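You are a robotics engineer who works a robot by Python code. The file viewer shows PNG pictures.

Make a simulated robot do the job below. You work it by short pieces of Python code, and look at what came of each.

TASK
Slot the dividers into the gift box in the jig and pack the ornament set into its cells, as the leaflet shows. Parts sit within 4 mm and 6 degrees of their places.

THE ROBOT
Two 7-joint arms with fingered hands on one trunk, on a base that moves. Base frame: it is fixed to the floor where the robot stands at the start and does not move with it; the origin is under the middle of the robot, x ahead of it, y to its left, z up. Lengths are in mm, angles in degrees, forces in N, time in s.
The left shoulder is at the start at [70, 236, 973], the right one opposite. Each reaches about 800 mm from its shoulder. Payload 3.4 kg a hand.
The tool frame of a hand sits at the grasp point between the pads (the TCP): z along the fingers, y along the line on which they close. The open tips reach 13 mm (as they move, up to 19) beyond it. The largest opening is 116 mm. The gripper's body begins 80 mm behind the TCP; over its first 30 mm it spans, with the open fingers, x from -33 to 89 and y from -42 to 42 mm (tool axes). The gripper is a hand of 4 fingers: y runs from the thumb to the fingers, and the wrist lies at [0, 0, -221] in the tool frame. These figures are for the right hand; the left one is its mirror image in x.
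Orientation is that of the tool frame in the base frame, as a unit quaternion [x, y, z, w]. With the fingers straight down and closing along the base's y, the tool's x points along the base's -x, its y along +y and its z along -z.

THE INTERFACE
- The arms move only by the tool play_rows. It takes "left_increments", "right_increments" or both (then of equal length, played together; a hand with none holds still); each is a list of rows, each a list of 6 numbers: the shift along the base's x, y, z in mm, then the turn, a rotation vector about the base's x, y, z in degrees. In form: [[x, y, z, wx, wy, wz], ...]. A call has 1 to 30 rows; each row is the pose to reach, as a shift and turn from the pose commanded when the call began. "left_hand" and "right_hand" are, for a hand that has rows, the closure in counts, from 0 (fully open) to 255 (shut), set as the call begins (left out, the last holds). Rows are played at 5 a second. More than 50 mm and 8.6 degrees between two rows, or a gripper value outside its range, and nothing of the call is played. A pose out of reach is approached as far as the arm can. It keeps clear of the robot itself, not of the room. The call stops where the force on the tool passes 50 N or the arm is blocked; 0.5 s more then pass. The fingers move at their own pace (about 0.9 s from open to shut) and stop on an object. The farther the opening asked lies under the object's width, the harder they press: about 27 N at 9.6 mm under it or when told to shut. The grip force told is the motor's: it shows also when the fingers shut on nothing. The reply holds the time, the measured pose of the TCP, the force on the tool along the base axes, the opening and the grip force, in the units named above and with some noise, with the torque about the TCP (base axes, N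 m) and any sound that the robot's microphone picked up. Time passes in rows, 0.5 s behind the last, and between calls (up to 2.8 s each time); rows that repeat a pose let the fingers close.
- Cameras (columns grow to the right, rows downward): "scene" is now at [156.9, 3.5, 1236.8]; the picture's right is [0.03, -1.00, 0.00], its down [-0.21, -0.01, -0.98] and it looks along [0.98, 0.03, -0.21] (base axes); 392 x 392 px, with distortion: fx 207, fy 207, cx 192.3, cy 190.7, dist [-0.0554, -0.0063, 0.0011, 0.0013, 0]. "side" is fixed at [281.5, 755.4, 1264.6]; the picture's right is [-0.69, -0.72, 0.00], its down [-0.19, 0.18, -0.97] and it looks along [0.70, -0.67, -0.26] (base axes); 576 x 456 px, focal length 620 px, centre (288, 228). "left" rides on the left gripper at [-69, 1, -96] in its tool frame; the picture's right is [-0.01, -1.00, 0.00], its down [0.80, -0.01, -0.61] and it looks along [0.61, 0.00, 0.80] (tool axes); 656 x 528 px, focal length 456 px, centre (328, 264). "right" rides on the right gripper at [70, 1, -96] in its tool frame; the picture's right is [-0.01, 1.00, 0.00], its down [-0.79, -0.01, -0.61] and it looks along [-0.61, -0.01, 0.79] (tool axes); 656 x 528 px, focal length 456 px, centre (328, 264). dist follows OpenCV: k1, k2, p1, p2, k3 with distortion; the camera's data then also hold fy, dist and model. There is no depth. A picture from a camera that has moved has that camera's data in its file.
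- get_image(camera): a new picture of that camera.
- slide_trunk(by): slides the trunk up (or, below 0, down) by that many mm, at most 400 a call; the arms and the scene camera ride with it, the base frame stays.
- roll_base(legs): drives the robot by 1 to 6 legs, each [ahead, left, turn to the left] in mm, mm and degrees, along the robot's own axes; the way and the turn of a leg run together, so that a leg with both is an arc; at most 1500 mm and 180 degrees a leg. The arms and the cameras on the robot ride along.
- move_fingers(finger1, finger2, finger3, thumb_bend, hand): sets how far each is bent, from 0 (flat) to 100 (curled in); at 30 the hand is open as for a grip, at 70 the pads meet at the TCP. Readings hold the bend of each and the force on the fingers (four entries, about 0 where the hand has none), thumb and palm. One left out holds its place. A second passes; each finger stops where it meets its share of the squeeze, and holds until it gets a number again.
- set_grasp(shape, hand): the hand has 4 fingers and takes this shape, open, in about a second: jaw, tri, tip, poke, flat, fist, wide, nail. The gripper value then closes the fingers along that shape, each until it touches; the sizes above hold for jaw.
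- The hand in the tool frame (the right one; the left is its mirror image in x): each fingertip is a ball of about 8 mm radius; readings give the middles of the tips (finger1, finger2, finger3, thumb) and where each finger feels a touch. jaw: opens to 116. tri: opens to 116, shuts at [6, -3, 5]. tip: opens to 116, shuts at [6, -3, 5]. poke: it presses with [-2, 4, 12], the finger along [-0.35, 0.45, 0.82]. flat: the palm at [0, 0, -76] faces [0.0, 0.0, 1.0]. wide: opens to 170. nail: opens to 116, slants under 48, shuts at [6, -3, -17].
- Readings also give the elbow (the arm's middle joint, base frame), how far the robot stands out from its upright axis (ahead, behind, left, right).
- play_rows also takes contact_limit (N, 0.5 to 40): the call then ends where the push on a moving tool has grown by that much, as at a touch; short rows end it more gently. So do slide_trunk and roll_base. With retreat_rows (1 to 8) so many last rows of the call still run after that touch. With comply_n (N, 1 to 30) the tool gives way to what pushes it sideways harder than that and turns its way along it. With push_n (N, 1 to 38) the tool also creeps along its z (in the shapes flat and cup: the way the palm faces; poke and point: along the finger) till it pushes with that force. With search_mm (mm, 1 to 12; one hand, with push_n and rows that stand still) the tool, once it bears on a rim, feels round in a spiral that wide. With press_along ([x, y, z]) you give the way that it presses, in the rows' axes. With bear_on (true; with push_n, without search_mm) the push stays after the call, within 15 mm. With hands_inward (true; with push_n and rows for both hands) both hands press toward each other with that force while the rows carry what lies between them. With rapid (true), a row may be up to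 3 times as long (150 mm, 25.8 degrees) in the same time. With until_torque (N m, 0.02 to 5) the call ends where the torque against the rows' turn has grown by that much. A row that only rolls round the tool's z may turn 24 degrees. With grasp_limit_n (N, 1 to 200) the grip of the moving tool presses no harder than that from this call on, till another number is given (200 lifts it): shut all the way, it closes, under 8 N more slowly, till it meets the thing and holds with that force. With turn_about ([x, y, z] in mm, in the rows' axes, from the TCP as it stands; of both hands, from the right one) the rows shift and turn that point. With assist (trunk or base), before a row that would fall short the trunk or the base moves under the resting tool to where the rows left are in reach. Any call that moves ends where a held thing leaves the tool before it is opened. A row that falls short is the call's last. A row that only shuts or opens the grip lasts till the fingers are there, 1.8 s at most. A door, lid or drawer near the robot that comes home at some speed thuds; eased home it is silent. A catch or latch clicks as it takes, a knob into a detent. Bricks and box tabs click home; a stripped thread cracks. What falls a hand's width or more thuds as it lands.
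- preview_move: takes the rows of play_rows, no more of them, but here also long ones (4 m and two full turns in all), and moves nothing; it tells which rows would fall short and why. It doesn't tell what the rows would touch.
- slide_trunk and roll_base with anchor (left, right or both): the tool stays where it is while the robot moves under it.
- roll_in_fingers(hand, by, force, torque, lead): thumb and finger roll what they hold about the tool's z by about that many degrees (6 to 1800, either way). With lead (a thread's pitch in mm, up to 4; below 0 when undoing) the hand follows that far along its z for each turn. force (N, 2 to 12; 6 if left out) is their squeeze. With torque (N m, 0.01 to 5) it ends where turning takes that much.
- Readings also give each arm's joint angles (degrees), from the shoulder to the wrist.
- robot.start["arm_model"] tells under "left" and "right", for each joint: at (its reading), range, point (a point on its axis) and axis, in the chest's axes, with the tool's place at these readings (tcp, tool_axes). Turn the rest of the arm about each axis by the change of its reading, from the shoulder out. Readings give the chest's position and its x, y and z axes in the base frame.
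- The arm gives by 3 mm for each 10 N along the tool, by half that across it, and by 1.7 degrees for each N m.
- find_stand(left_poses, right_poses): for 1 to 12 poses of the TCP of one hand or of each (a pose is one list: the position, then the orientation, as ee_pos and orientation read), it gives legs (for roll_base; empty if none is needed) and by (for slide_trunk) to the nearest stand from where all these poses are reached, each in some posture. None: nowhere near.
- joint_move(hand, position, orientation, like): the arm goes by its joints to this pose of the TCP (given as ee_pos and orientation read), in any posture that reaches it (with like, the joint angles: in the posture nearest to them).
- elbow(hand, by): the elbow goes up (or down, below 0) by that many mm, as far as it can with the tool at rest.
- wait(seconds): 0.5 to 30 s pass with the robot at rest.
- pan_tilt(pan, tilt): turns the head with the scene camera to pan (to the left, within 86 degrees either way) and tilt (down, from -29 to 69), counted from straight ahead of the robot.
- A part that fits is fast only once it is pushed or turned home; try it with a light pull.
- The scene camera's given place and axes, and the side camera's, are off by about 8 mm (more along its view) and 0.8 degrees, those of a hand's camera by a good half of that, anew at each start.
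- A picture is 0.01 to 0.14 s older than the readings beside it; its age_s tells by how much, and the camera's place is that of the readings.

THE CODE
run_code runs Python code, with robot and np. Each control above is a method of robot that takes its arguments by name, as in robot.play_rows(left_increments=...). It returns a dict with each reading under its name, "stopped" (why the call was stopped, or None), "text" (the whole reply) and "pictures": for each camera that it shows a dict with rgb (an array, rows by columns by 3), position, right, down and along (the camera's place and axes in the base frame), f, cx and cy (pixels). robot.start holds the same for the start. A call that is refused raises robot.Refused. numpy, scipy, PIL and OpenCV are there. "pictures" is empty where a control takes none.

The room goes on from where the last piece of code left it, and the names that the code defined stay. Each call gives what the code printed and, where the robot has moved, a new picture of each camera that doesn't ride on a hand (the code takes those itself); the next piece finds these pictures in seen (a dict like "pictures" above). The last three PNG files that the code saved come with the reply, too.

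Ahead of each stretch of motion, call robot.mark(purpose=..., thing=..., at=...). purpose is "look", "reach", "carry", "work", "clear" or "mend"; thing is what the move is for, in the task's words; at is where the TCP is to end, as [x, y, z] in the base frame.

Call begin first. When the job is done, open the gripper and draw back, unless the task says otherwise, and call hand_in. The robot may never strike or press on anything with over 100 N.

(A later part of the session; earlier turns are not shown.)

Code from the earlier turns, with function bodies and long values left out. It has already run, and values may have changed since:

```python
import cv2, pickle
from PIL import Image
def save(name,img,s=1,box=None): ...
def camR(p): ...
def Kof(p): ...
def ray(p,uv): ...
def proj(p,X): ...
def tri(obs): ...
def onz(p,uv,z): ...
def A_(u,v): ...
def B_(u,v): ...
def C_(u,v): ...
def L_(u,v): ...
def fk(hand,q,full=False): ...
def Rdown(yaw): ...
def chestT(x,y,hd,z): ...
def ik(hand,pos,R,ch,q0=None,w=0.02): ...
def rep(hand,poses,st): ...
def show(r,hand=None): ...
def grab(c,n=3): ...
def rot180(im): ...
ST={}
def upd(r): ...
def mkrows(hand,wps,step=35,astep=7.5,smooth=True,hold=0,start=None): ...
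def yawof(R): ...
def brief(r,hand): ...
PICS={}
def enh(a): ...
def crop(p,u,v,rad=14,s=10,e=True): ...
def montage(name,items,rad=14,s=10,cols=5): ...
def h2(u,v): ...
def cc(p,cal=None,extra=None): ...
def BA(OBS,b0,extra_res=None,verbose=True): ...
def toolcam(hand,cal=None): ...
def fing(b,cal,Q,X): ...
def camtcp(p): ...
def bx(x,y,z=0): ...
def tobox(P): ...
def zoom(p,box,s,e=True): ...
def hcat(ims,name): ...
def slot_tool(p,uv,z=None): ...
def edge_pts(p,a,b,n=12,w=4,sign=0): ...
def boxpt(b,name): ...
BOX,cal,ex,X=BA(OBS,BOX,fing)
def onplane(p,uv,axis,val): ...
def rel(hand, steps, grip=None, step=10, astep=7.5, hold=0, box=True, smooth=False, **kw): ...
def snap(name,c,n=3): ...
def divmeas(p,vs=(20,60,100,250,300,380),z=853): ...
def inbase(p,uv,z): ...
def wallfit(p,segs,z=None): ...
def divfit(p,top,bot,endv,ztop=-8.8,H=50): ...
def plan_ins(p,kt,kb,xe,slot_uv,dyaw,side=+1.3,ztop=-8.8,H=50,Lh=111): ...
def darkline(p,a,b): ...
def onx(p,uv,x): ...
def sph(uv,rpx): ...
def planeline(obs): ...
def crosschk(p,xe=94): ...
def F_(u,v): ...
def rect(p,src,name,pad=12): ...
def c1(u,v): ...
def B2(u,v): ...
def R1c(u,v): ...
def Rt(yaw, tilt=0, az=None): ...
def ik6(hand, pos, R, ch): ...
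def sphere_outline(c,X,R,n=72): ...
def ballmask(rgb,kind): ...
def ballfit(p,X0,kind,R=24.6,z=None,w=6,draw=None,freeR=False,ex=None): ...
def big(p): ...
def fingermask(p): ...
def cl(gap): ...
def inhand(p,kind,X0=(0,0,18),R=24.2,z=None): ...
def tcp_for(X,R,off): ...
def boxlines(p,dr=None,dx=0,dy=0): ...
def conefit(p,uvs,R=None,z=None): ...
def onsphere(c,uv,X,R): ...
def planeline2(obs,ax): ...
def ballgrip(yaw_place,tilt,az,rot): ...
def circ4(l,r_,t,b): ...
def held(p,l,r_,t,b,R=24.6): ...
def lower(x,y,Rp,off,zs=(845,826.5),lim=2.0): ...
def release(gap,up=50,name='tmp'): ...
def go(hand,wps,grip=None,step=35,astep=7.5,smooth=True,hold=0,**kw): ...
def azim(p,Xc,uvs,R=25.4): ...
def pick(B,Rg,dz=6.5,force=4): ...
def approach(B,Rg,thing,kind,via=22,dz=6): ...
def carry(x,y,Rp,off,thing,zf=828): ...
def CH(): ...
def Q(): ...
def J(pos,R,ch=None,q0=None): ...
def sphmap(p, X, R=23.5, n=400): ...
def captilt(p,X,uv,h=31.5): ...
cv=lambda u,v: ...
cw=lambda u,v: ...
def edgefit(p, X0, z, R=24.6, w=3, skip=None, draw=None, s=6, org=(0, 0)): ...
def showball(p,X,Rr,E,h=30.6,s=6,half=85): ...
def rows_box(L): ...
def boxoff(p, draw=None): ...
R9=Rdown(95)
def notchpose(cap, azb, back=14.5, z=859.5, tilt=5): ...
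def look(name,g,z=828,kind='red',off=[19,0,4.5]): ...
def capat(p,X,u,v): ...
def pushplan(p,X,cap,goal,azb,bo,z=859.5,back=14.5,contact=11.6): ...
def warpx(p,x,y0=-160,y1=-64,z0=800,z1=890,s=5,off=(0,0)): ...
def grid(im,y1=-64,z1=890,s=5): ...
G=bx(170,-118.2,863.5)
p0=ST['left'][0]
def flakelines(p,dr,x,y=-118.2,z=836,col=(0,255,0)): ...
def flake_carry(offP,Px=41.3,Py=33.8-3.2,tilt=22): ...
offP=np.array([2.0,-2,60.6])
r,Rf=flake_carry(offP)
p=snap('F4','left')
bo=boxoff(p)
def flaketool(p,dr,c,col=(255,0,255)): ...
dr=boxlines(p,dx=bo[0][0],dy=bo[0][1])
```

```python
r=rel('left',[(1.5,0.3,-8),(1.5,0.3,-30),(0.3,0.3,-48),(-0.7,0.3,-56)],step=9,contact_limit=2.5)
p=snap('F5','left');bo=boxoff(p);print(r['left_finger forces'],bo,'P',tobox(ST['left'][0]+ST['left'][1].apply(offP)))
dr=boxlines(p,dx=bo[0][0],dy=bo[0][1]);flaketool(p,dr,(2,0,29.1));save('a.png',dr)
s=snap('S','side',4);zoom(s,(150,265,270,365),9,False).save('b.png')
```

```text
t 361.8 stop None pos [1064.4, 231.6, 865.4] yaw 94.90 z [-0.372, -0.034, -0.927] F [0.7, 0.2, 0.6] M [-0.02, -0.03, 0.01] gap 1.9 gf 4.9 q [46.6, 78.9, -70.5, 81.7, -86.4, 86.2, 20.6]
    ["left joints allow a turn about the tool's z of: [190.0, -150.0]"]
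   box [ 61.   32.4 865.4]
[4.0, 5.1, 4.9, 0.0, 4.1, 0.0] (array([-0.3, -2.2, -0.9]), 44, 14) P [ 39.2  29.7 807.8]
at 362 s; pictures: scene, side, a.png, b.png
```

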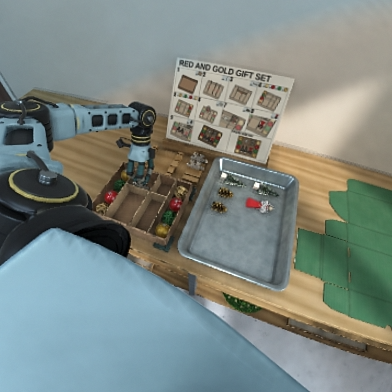

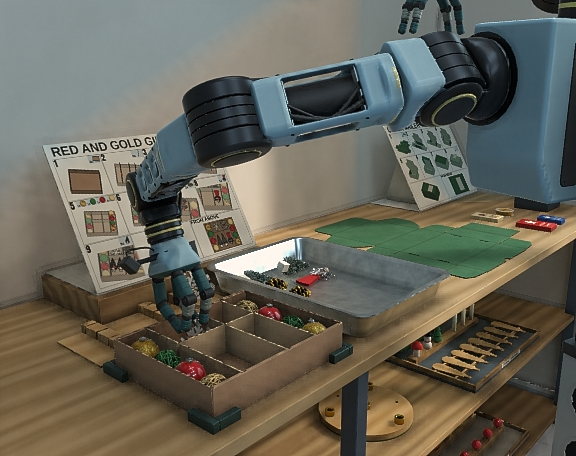

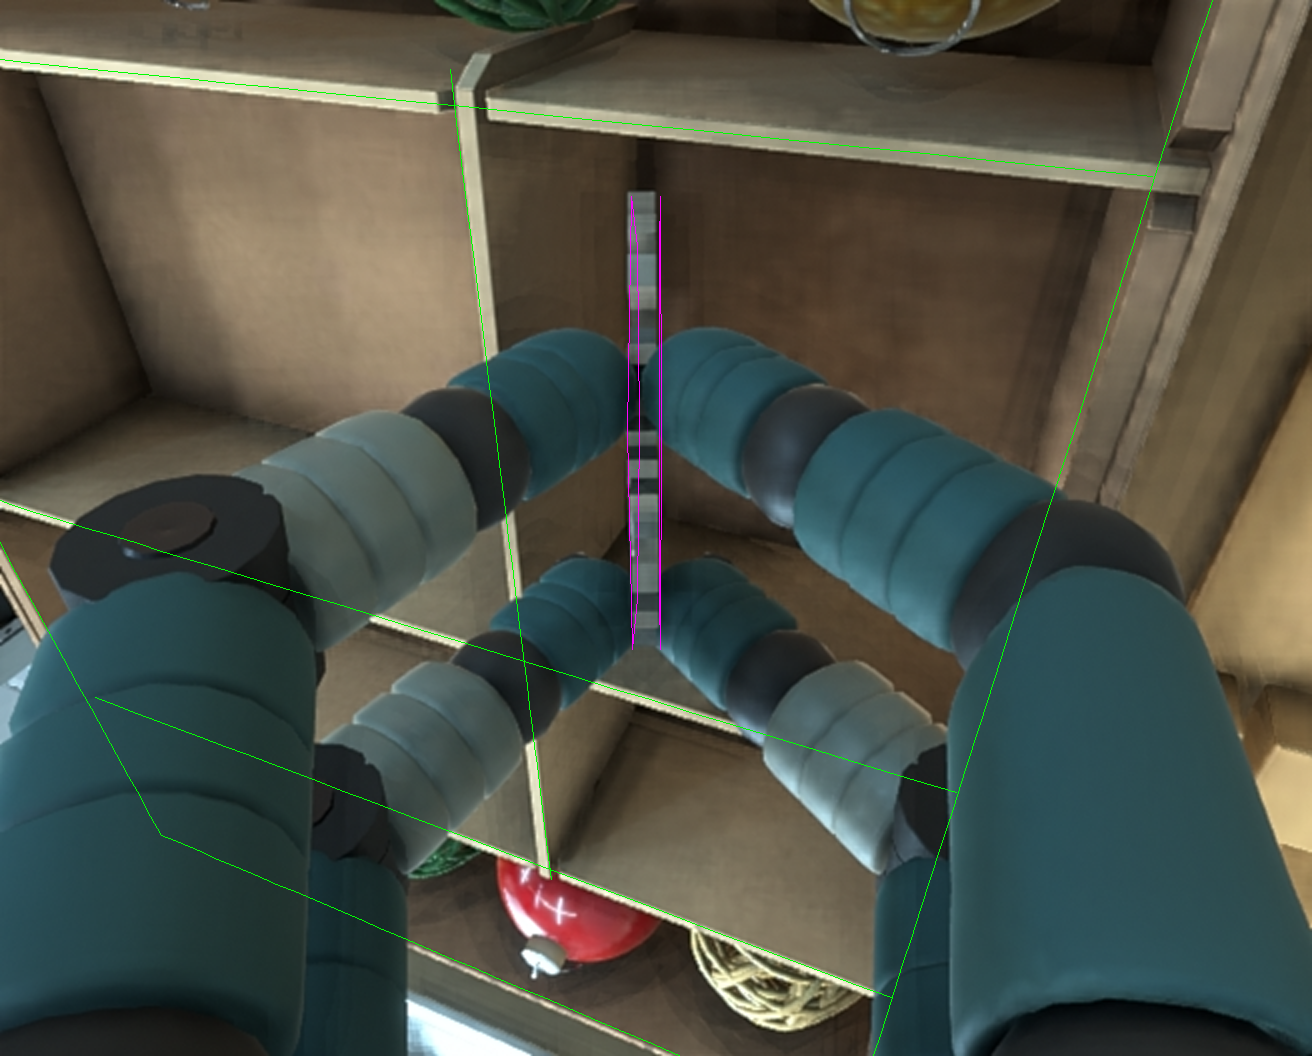

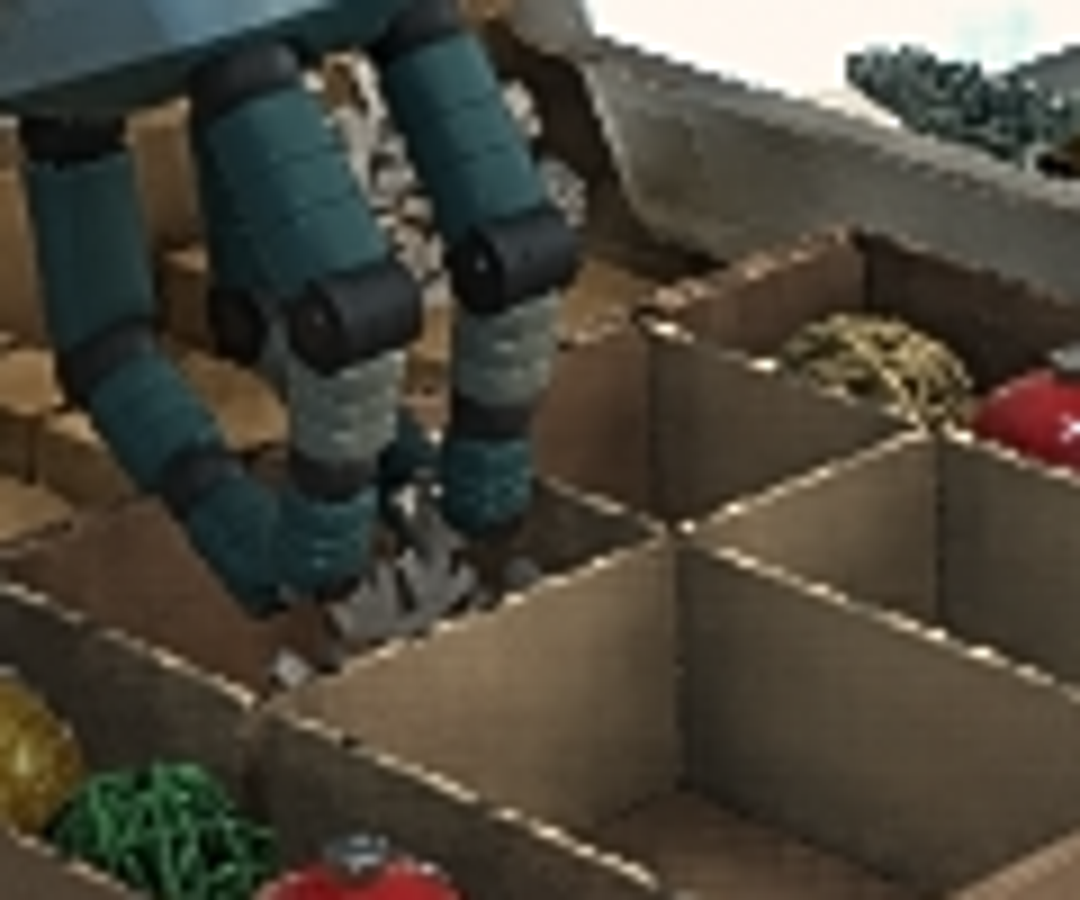

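```python
r=rel('left',[(0.1,1.4,-2),(0.1,1.4,-6.5)],step=1.3,contact_limit=1.5)
p=snap('F6','left');bo=boxoff(p);print(r['left_finger forces'],bo,'P',tobox(ST['left'][0]+ST['left'][1].apply(offP)))
dr=boxlines(p,dx=bo[0][0],dy=bo[0][1]);flaketool(p,dr,(2,0,29.1));save('a.png',dr)
```

```text
t 363.9 stop stopped in row 6 (left hand): the force on the tool changed by as much as was asked; the commanded pose now lies on the row's line, as far along as the tool got pos [1064.8, 233.3, 860.7] yaw 94.90 z [-0.372, -0.034, -0.927] F [-0.5, 0.4, 1.2] M [0.0, -0.01, 0.03] gap 1.7 gf 4.8 q [46.3, 78.3, -70.6, 80.4, -86.5, 85.8, 19.7]
    ["left joints allow a turn about the tool's z of: [190.0, -150.0]", "stopped in row 6 (left hand): the force on the tool changed by as much as was asked; the commanded pose now lies on the row's line, as far along as the tool got"]
   box [ 61.5  34.1 860.7]
[3.5, 5.4, 5.2, 0.0, 3.6, 0.1] (array([ 0. , -3.1, -0.4]), 48, 15) P [ 40.8  31.6 803.2]
at 364 s; pictures: scene, side, a.png
```

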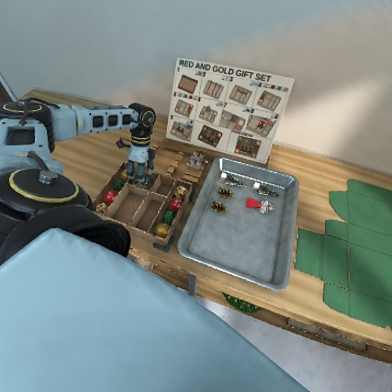

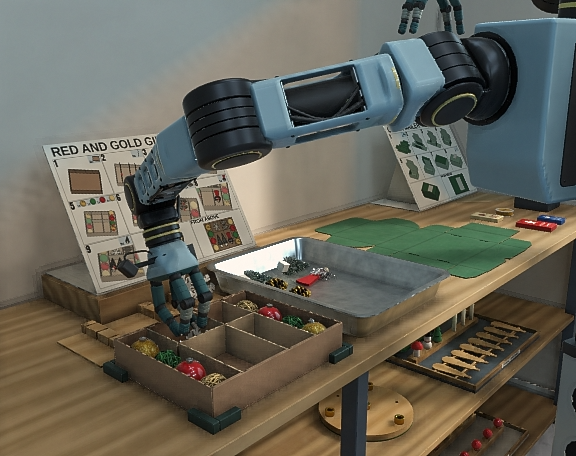

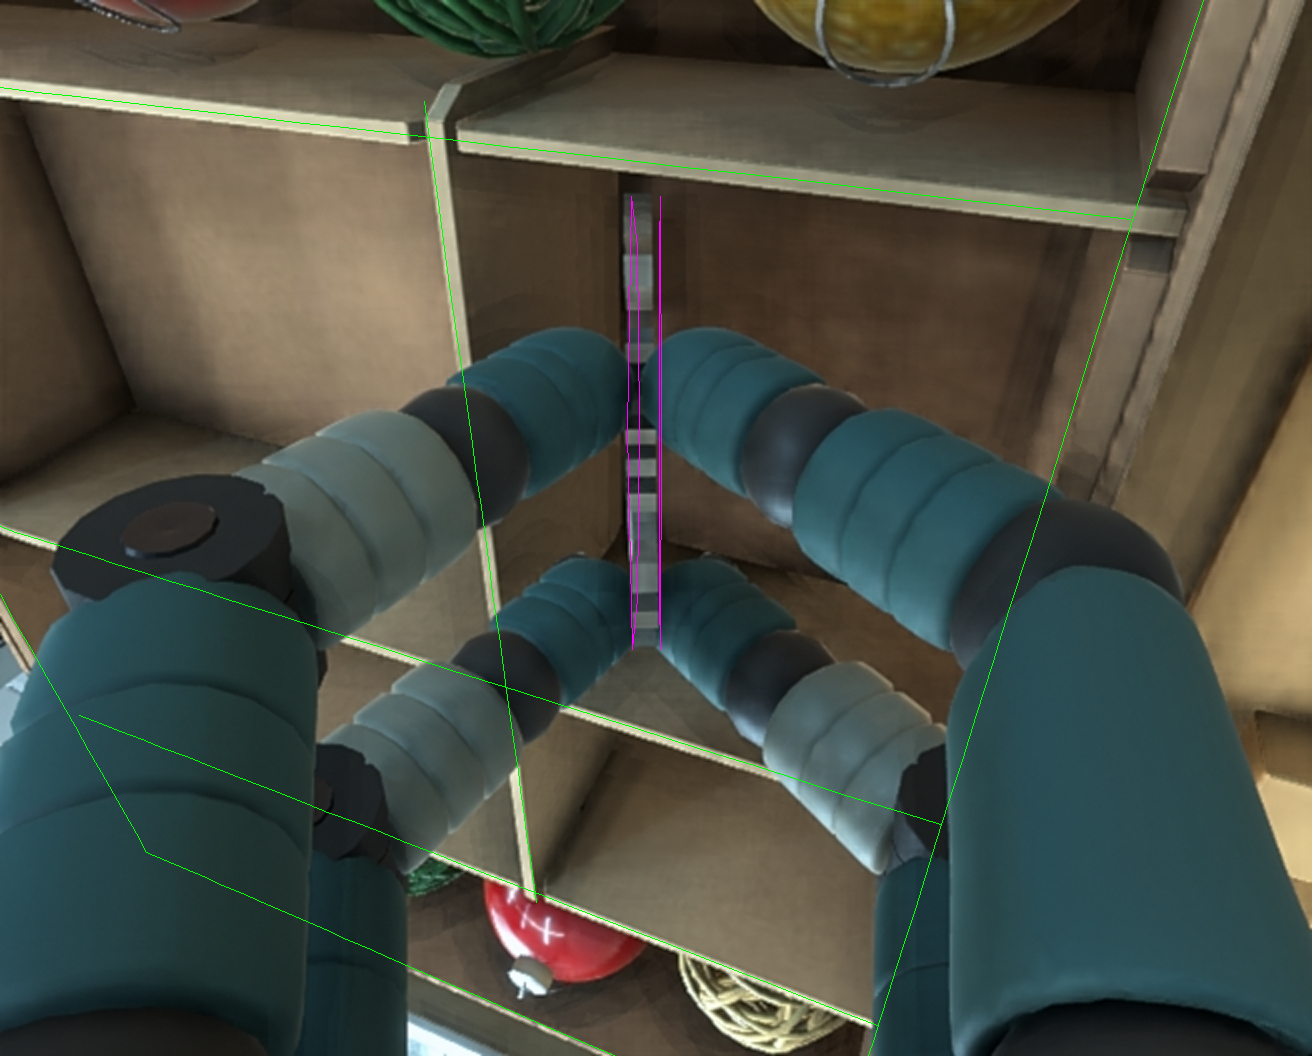

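```python
def flake_release(name):
    robot.mark(purpose='clear',thing='snowflake',at=list(ST['left'][0]+[16,0,45]))
    r=upd(robot.play_rows(left_increments=rows_box([(0,0,0),(0.3,0,0.2),(2,0,2.5),(4.5,0,6),(8,0,11),(12,0,19),(14,0,30,0,-5,0),(14,0,45,0,-11,0)]),left_hand=cl(13)));brief(r,'left')
    print([l for l in r['text'].split('\n') if 'sound' in l or 'hear' in l])
    p=snap(name,'left',5);bo=boxoff(p);print(bo);return p,bo
def flakeflat(p,dr,x,y,z,th=0,col=(255,0,255)):
    a=np.radians(np.arange(0,361,60)+90+th);P=np.array([bx(x+36.2*np.cos(t),y+36.2*np.sin(t),z) for t in a]);cv2.polylines(dr,[np.int32(proj(cc(p),P)*2+1)],False,col,1);return dr
p,bo=flake_release('F7');dr=boxlines(p,dx=bo[0][0],dy=bo[0][1]);flakeflat(p,dr,70.3+bo[0][0],33.8+bo[0][1],807.3);save('a.png',dr)
```

```text
t 366.8 stop None pos [1080.1, 233.0, 903.3] yaw 94.81 z [-0.181, -0.017, -0.983] F [-0.5, 1.0, -0.1] M [-0.01, -0.02, 0.01] gap 11.2 gf 0.0 q [47.3, 88.8, -68.2, 94.5, -87.8, 78.6, 24.6]
    ["left joints allow a turn about the tool's z of: [190.0, -140.0]"]
[]
(array([ 1.3, -3.8, -0.2]), 24, 8)
at 367 s; pictures: scene, side, a.png
```

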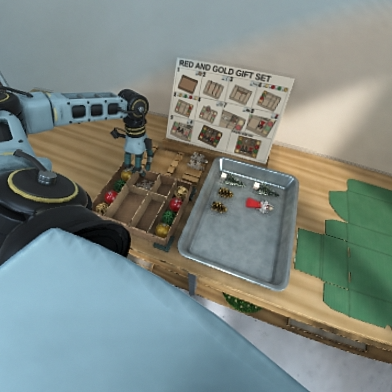

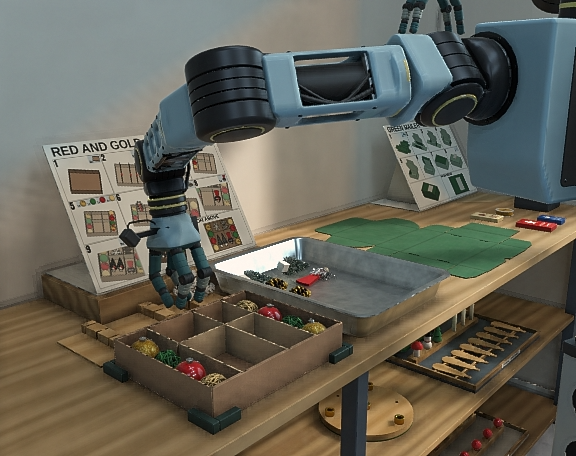

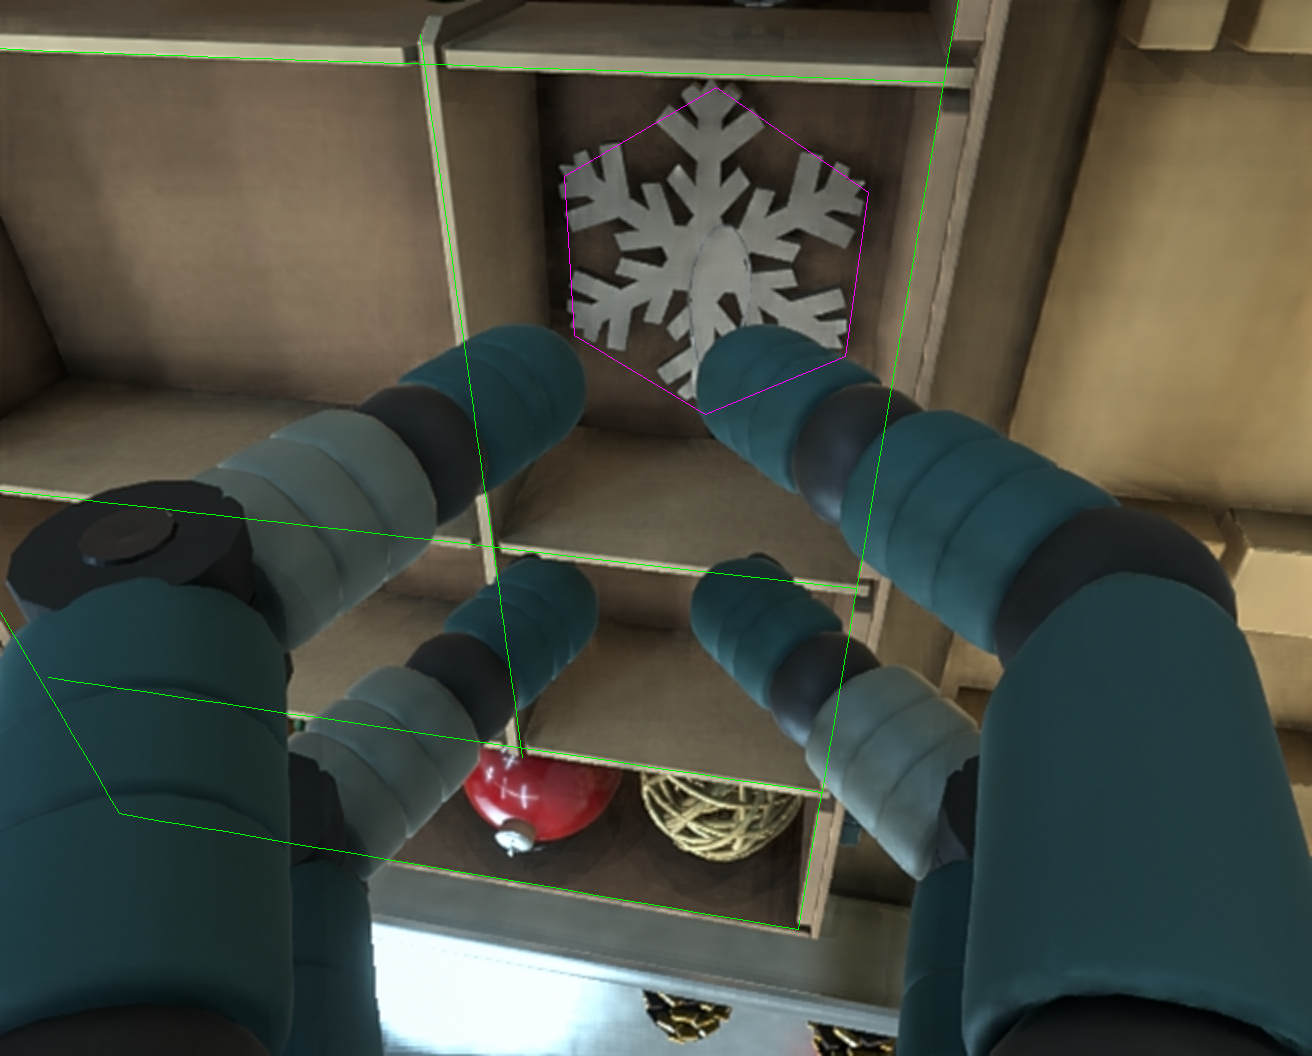

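```python
def warpz(p,z,x0,x1,y0,y1,s=6,off=(0,0),lines=True):
    xs=np.arange(x1,x0,-1/s);ys=np.arange(y1,y0,-1/s);Y,X=np.meshgrid(ys,xs);a=np.radians(BOX[2]);Xb=X+off[0];Yb=Y+off[1]
    P=np.c_[(BOX[0]+Xb*np.cos(a)-Yb*np.sin(a)).ravel(),(BOX[1]+Xb*np.sin(a)+Yb*np.cos(a)).ravel(),np.full(X.size,z)]
    uv=proj(cc(p),P).reshape(*Y.shape,2).astype(np.float32);im=cv2.remap(p['rgb'],uv[...,0],uv[...,1],cv2.INTER_CUBIC)
    if lines:
        for y in range(int(np.ceil(y0/10))*10,int(y1)+1,10):u=int((y1-y)*s);cv2.line(im,(u,0),(u,8),(0,255,0),1);cv2.putText(im,str(y),(u-12,20),0,.35,(0,255,0))
        for x in range(int(np.ceil(x0/10))*10,int(x1)+1,10):v=int((x1-x)*s);cv2.line(im,(0,v),(8,v),(0,255,0),1);cv2.putText(im,str(x),(10,v+4),0,.35,(0,255,0))
    return im
def cross(im,x,y,x1,y1,s,L=40,col=(255,0,255)):
    u=int((y1-y)*s);v=int((x1-x)*s);cv2.line(im,(u-int(L*s),v),(u+int(L*s),v),col,1);cv2.line(im,(u,v-int(L*s)),(u,v+int(L*s)),col,1);return im
im=warpz(p,807.3,20,120,-20,90,s=8,off=bo[0][:2]);save('b.png',cross(im,70.3,33.8,120,90,8))
G=bx(210,-118.2,863.5)
robot.mark(purpose='reach',thing='snowflake',at=list(G))
p0=ST['left'][0]
r=go('left',[(p0*.85+G*.15+[0,0,16],Rt(95,7,5),30),(G+[-18,22,46],R9,42),(G+[0,0,24],R9,18)],grip=cl(18),astep=8)
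p=snap('F8','left');dr=big(p)
for x in (210,250):flakelines(p,dr,x)
save('a.png',dr);print(tobox(ST['left'][0]))
```

```text
t 368.9 stop None pos [1223.9, 95.1, 889.7] yaw 94.94 z [-0.01, 0.001, -1.0] F [0.2, -0.5, -0.5] M [0.01, 0.02, 0.03] gap 16.0 gf 0.1 q [57.8, 54.8, -64.9, 71.7, -106.3, 82.8, 33.9]
    ["left joints allow a turn about the tool's z of: [200.0, -140.0]"]
[ 208.  -117.6  889.3]
at 369 s; pictures: scene, side, b.png, a.png
```

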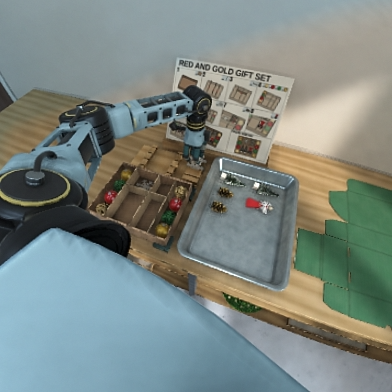

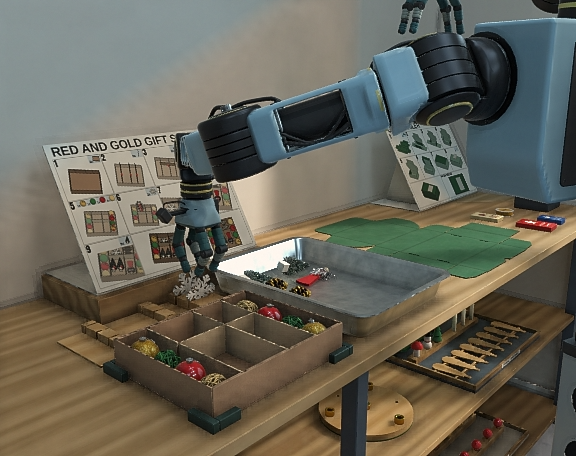

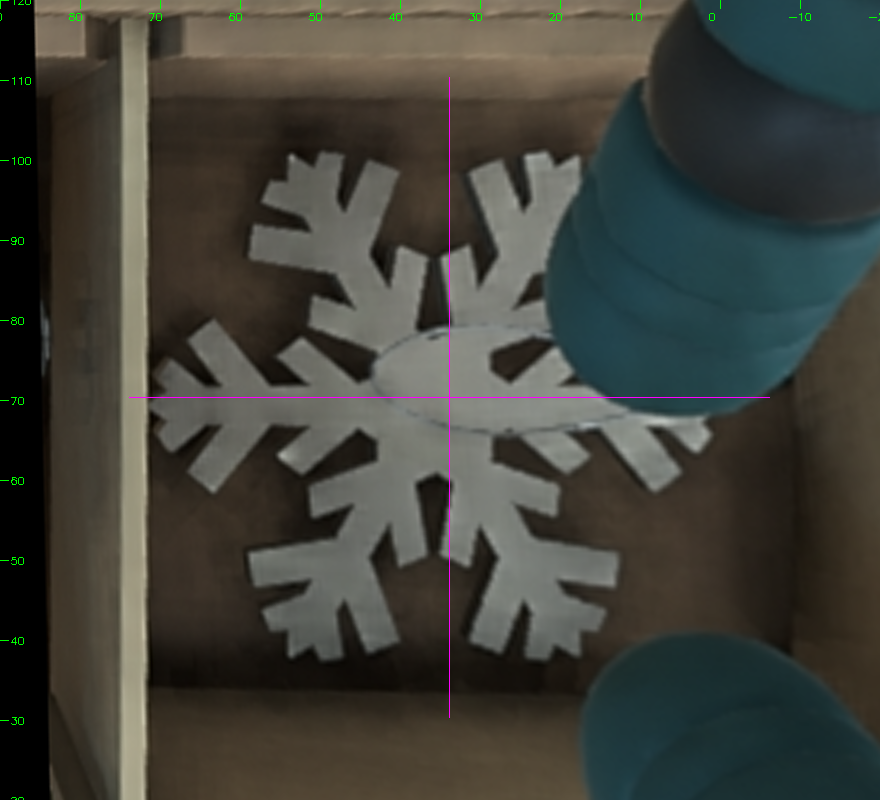

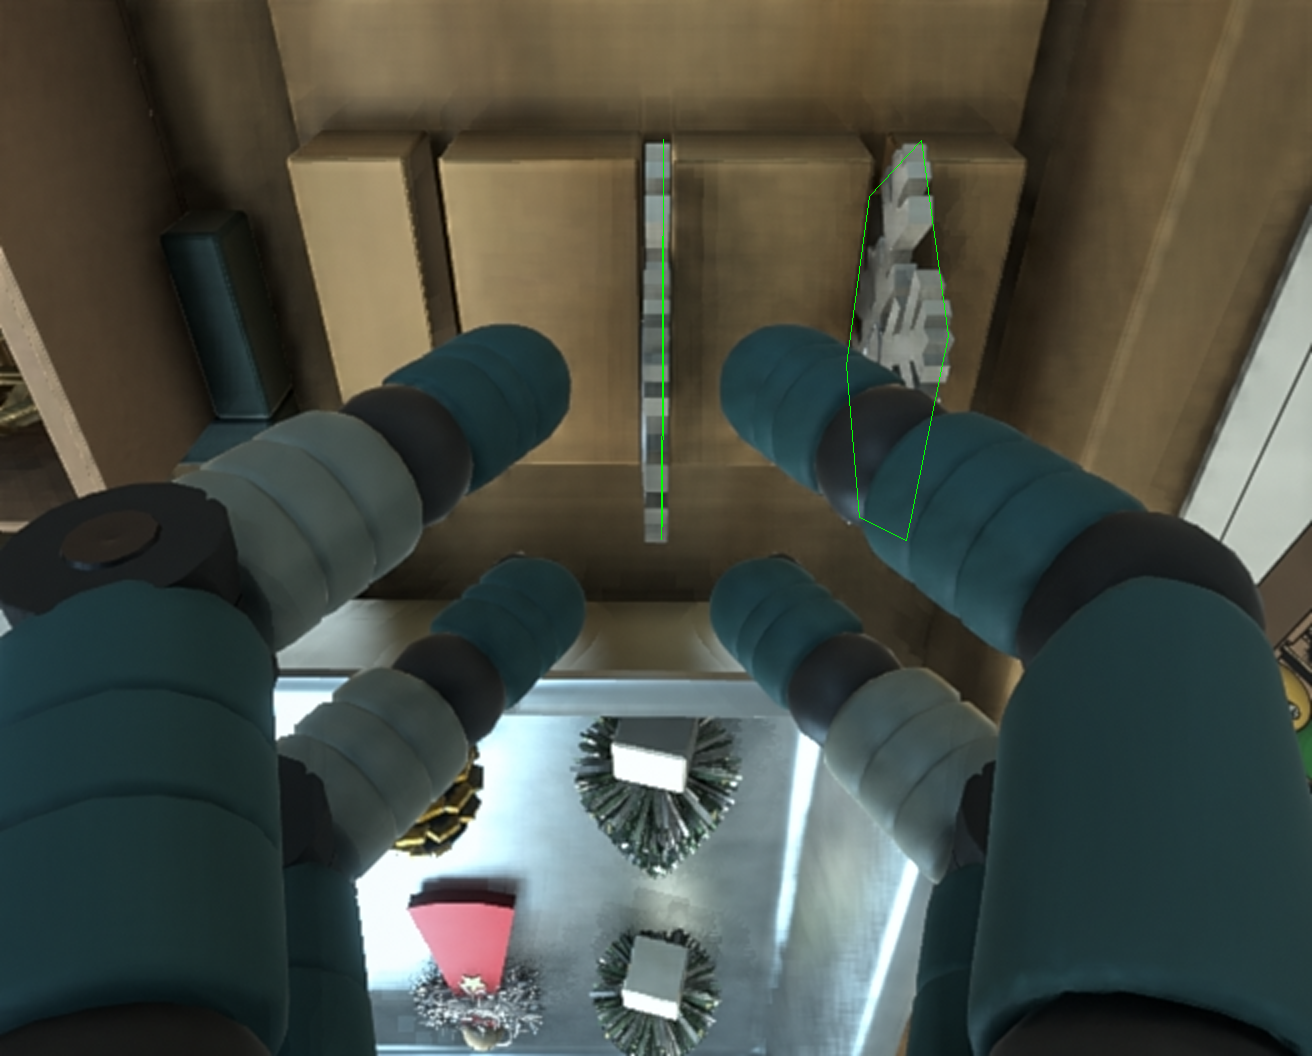

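```python
r=go('left',[(bx(209,-118.6,876),R9,7),(bx(209,-118.6,863),R9,6)],smooth=False)
r=rel('left',[(0,0,0)],grip=255,grasp_limit_n=5)
p=snap('F9','left');h=tobox(ST['left'][0]);print(h,r['left_fingertips'],r['left_finger forces'])
c2=np.array([h[1]+118.2,0,h[2]-836]);print(c2);dr=big(p);flaketool(p,dr,c2);save('a.png',dr[100:800,400:900],1.5)
```

```text
t 370.4 stop None pos [1224.9, 95.6, 863.4] yaw 94.94 z [0.001, -0.001, -1.0] F [-0.7, 0.1, -0.4] M [0.0, 0.0, -0.01] gap 16.0 gf 0.0 q [55.6, 53.3, -65.5, 69.0, -107.2, 78.8, 33.0]
    ["left joints allow a turn about the tool's z of: [200.0, -140.0]"]
t 371.7 stop None pos [1225.0, 95.5, 863.4] yaw 94.78 z [0.004, -0.001, -1.0] F [-0.2, -0.9, 0.7] M [0.0, 0.03, -0.04] gap 0.4 gf 4.6 q [55.6, 53.3, -65.5, 69.0, -107.2, 78.8, 33.0]
    ["left joints allow a turn about the tool's z of: [200.0, -140.0]"]
   box [ 209.  -117.2  863.4]
[ 209.2 -117.6  862.6] [[-19.0, 8.2, 3.5], [18.8, 8.0, 4.5], [19.3, -7.6, 5.0], [-18.7, -6.7, 3.6]] [5.4, 5.1, 4.9, 0.0, 5.4, 0.1]
[ 0.6  0.  26.6]
at 372 s; pictures: scene, side, a.png
```

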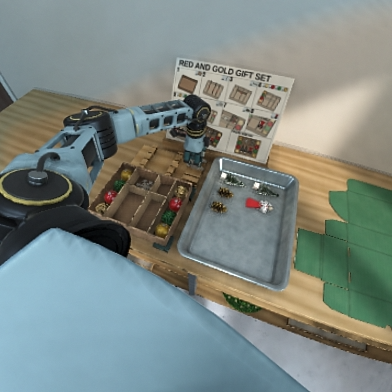

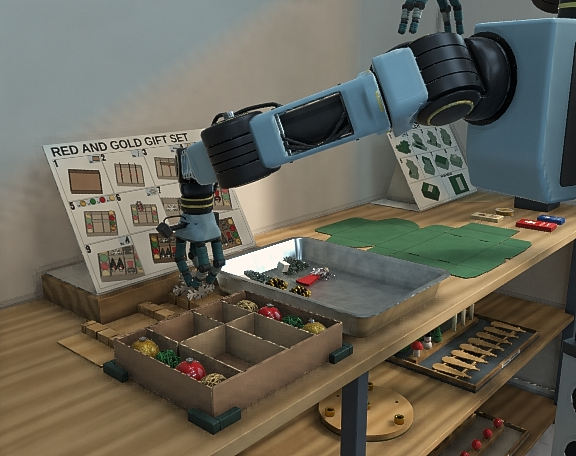

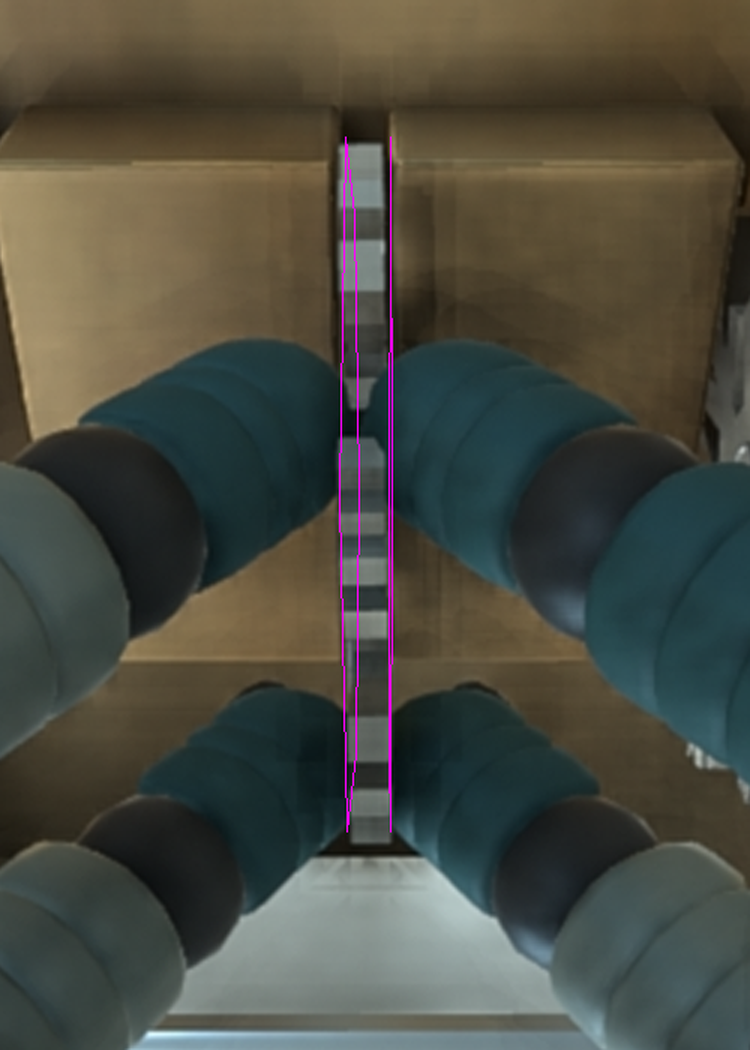

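```python
import inspect
print(ST['left'][0], tobox(ST['left'][0]))
print(list(PICS.keys())[-30:])
```

```text
[1225.3   95.2  862.6] [ 209.2 -117.6  862.6]
['L113', 'L114', 'L115', 'L116', 'L117', 'L118', 'L119', 'L120', 'L121', 'L122', 'L123', 'L124', 'L125', 'L126', 'L127', 'L128', 'L129', 'L130', 'S131', 'R2', 'F1', 'F2', 'F3', 'F4', 'F5', 'S', 'F6', 'F7', 'F8', 'F9']
at 372 s; pictures: none, as the robot has not moved
```

```python
p=snap('F10','left',5)
dr=big(p) if 'big' in globals() else None
dr=flaketool(p,dr,[1.3,-0.3,27])
Image.fromarray(dr).save('a.png')
ps=snap('S132','scene',3);save('b.png',ps['rgb'],2)
ps=snap('SD132','side',3);save('c.png',ps['rgb'],2)
```

```text
at 372 s; pictures: a.png, b.png, c.png
```

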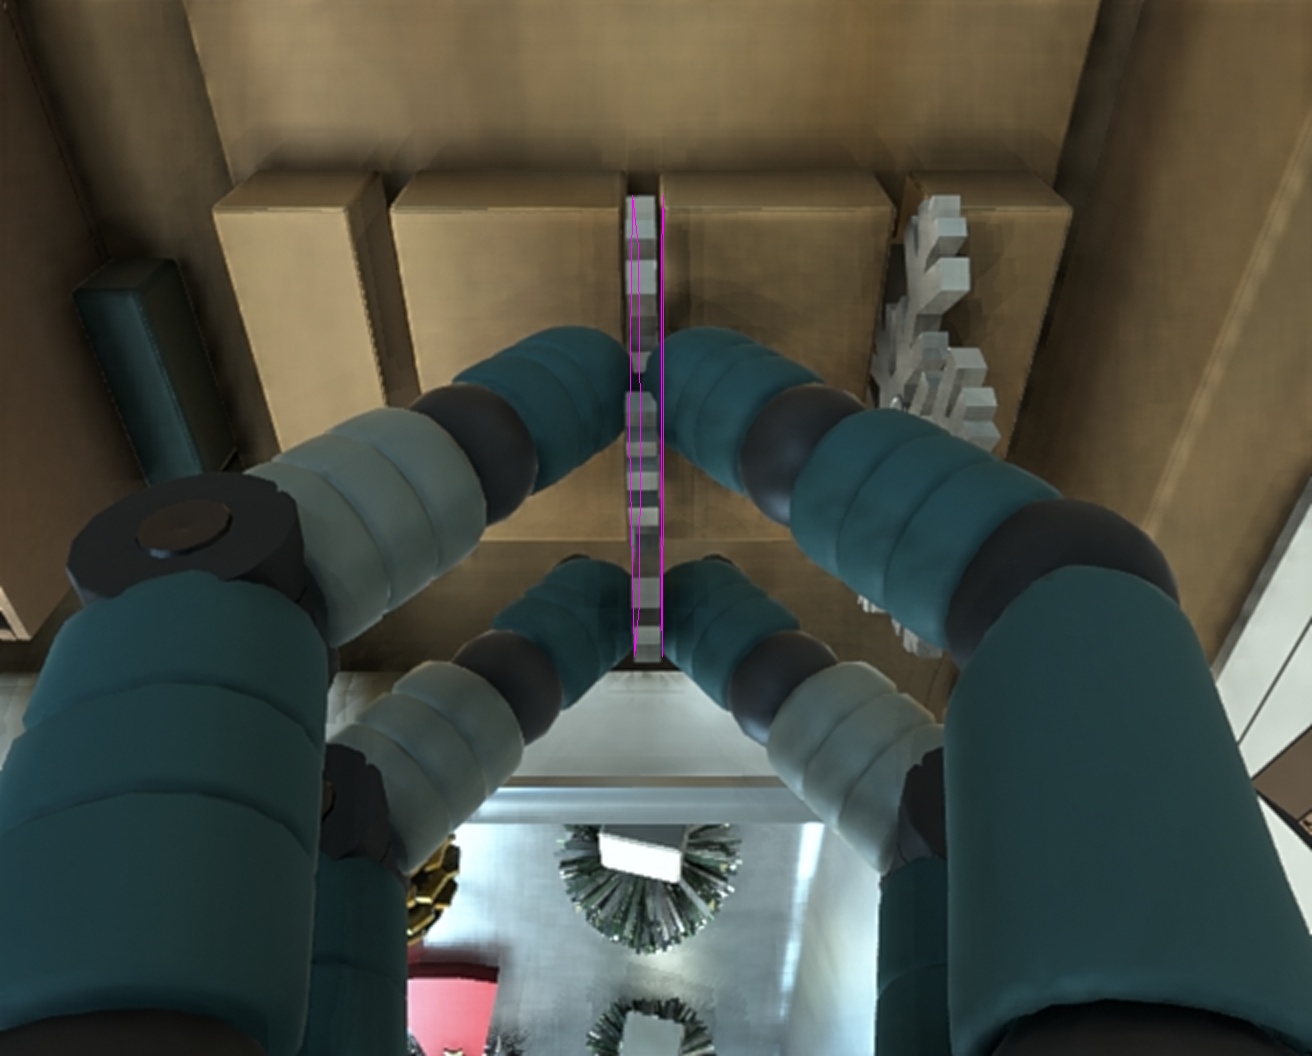

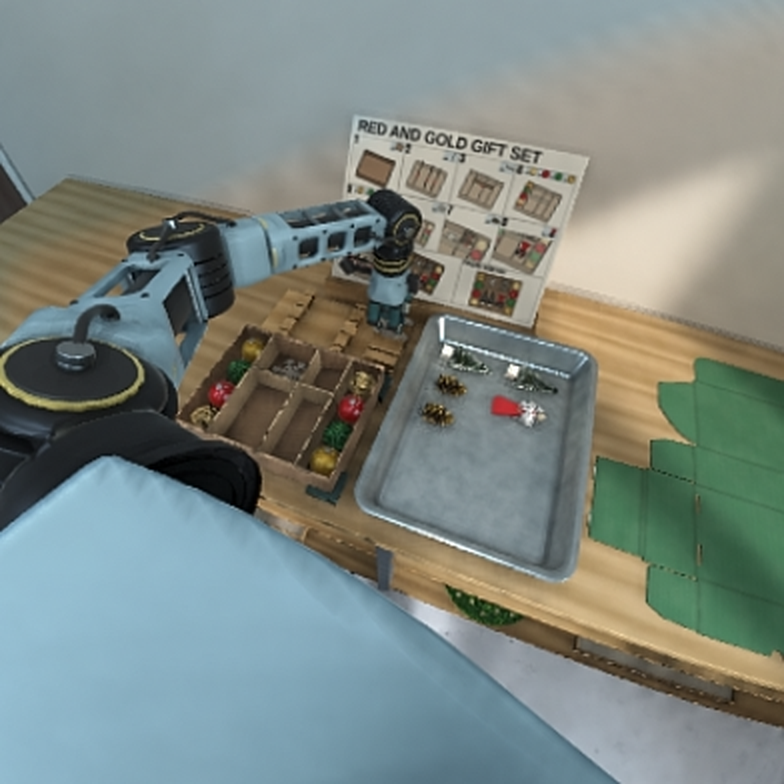

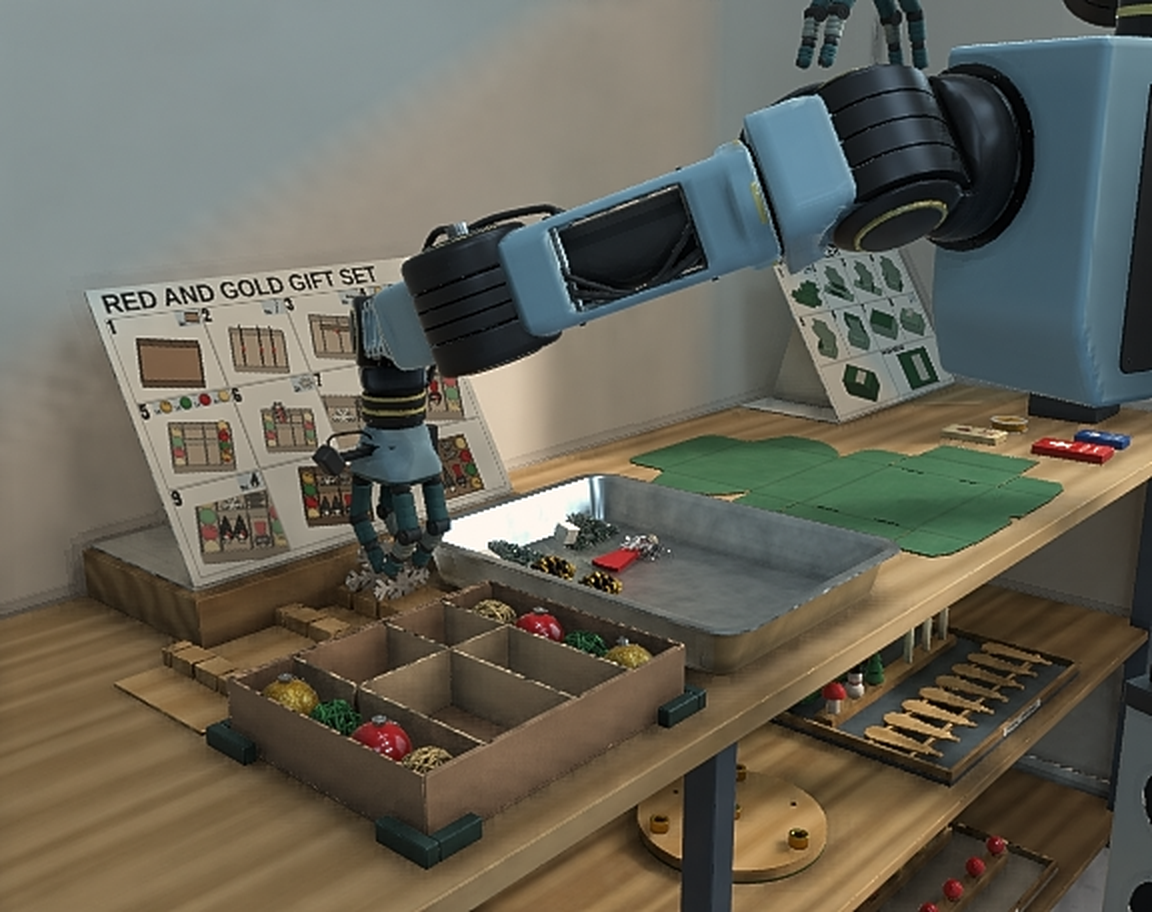

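```python
offP=np.array([1.3,-2,58.5])
r,Rf=flake_carry(offP,Px=42.5,Py=31.3)
p=snap('F11','left',5);bo=boxoff(p);print(bo)
t,Re=ST['left'];print('P',tobox(t+Re.apply(offP)))
dr=big(p);dr=flaketool(p,dr,[1.3,-0.3,27]);Image.fromarray(dr).save('a.png')
```

```text
t 374.9 stop None pos [1068.2, 232.6, 916.6] yaw 94.94 z [-0.37, -0.031, -0.929] F [0.2, 0.1, -0.4] M [0.0, -0.02, -0.03] gap 0.5 gf 5.0 q [47.4, 82.3, -63.9, 85.9, -86.0, 93.6, 22.2]
    ["left joints allow a turn about the tool's z of: [190.0, -150.0]"]
(array([ 0.3, -3.7, -0.1]), 26, 10)
P [ 44.8  30.7 862.4]
at 375 s; pictures: scene, side, a.png
```

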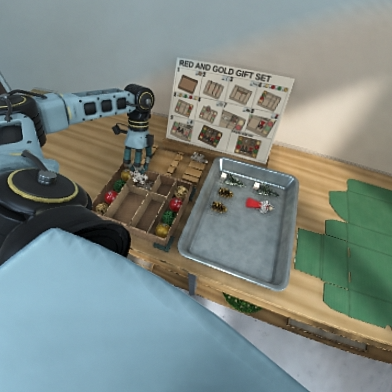

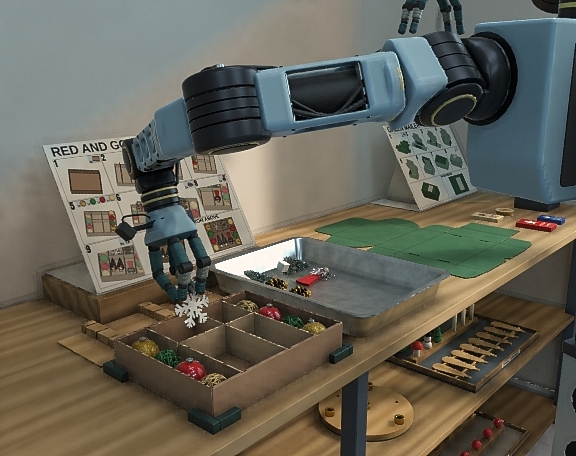

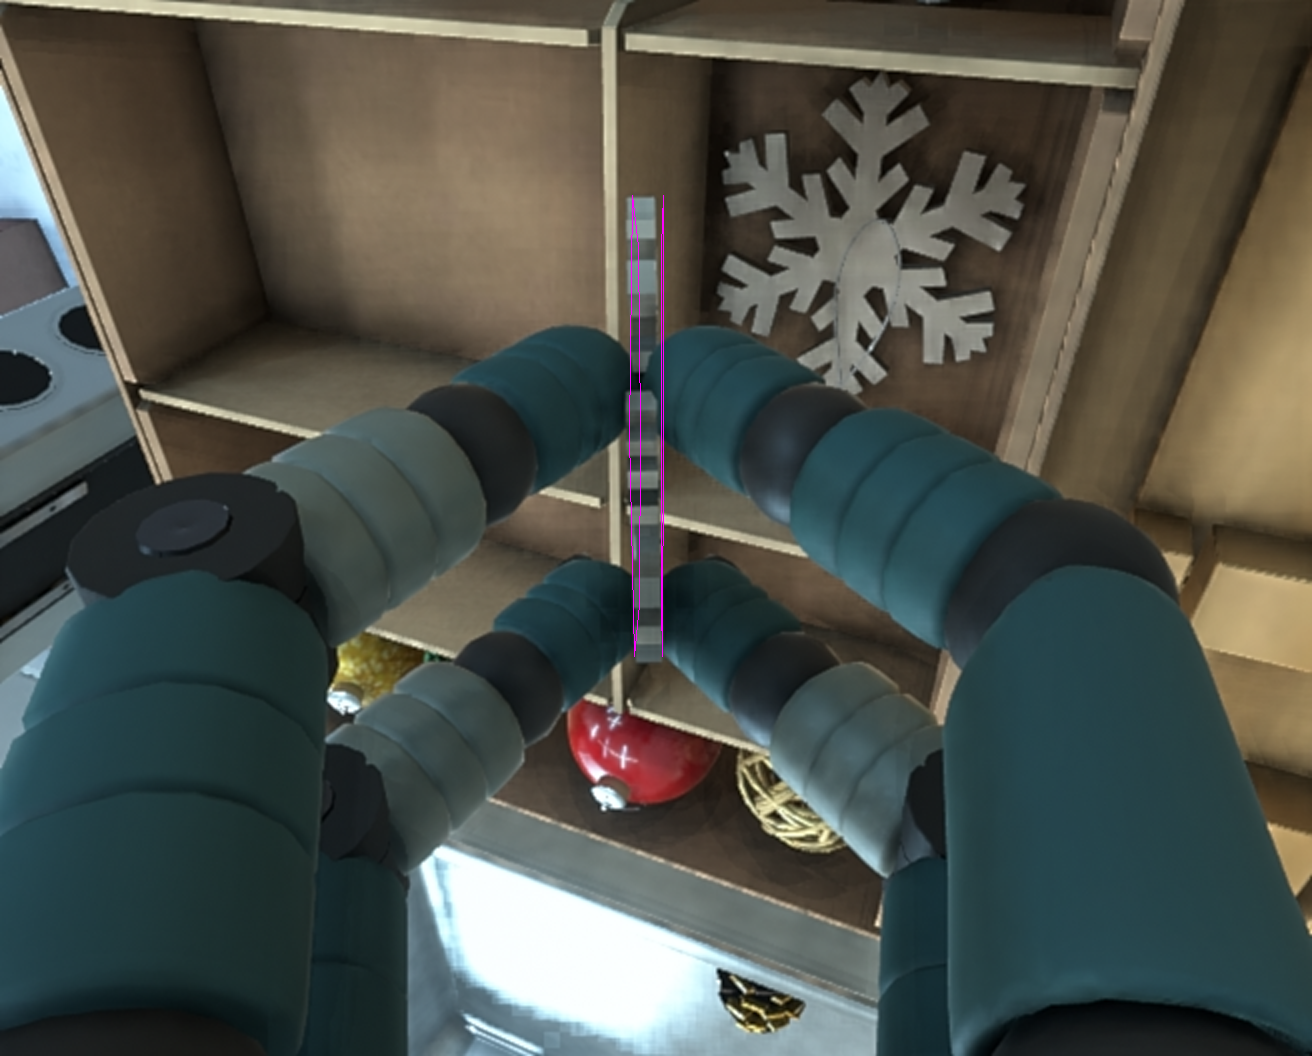

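```python
im=warpz(p,807.3,28,112,-15,85,s=10,off=bo[0][:2]);cross(im,70.4,33.8,112,85,10);cross(im,40.3,34.5,112,85,10,col=(0,255,255));Image.fromarray(enh(im)).save('a.png')
```

```text
at 375 s; pictures: a.png
```

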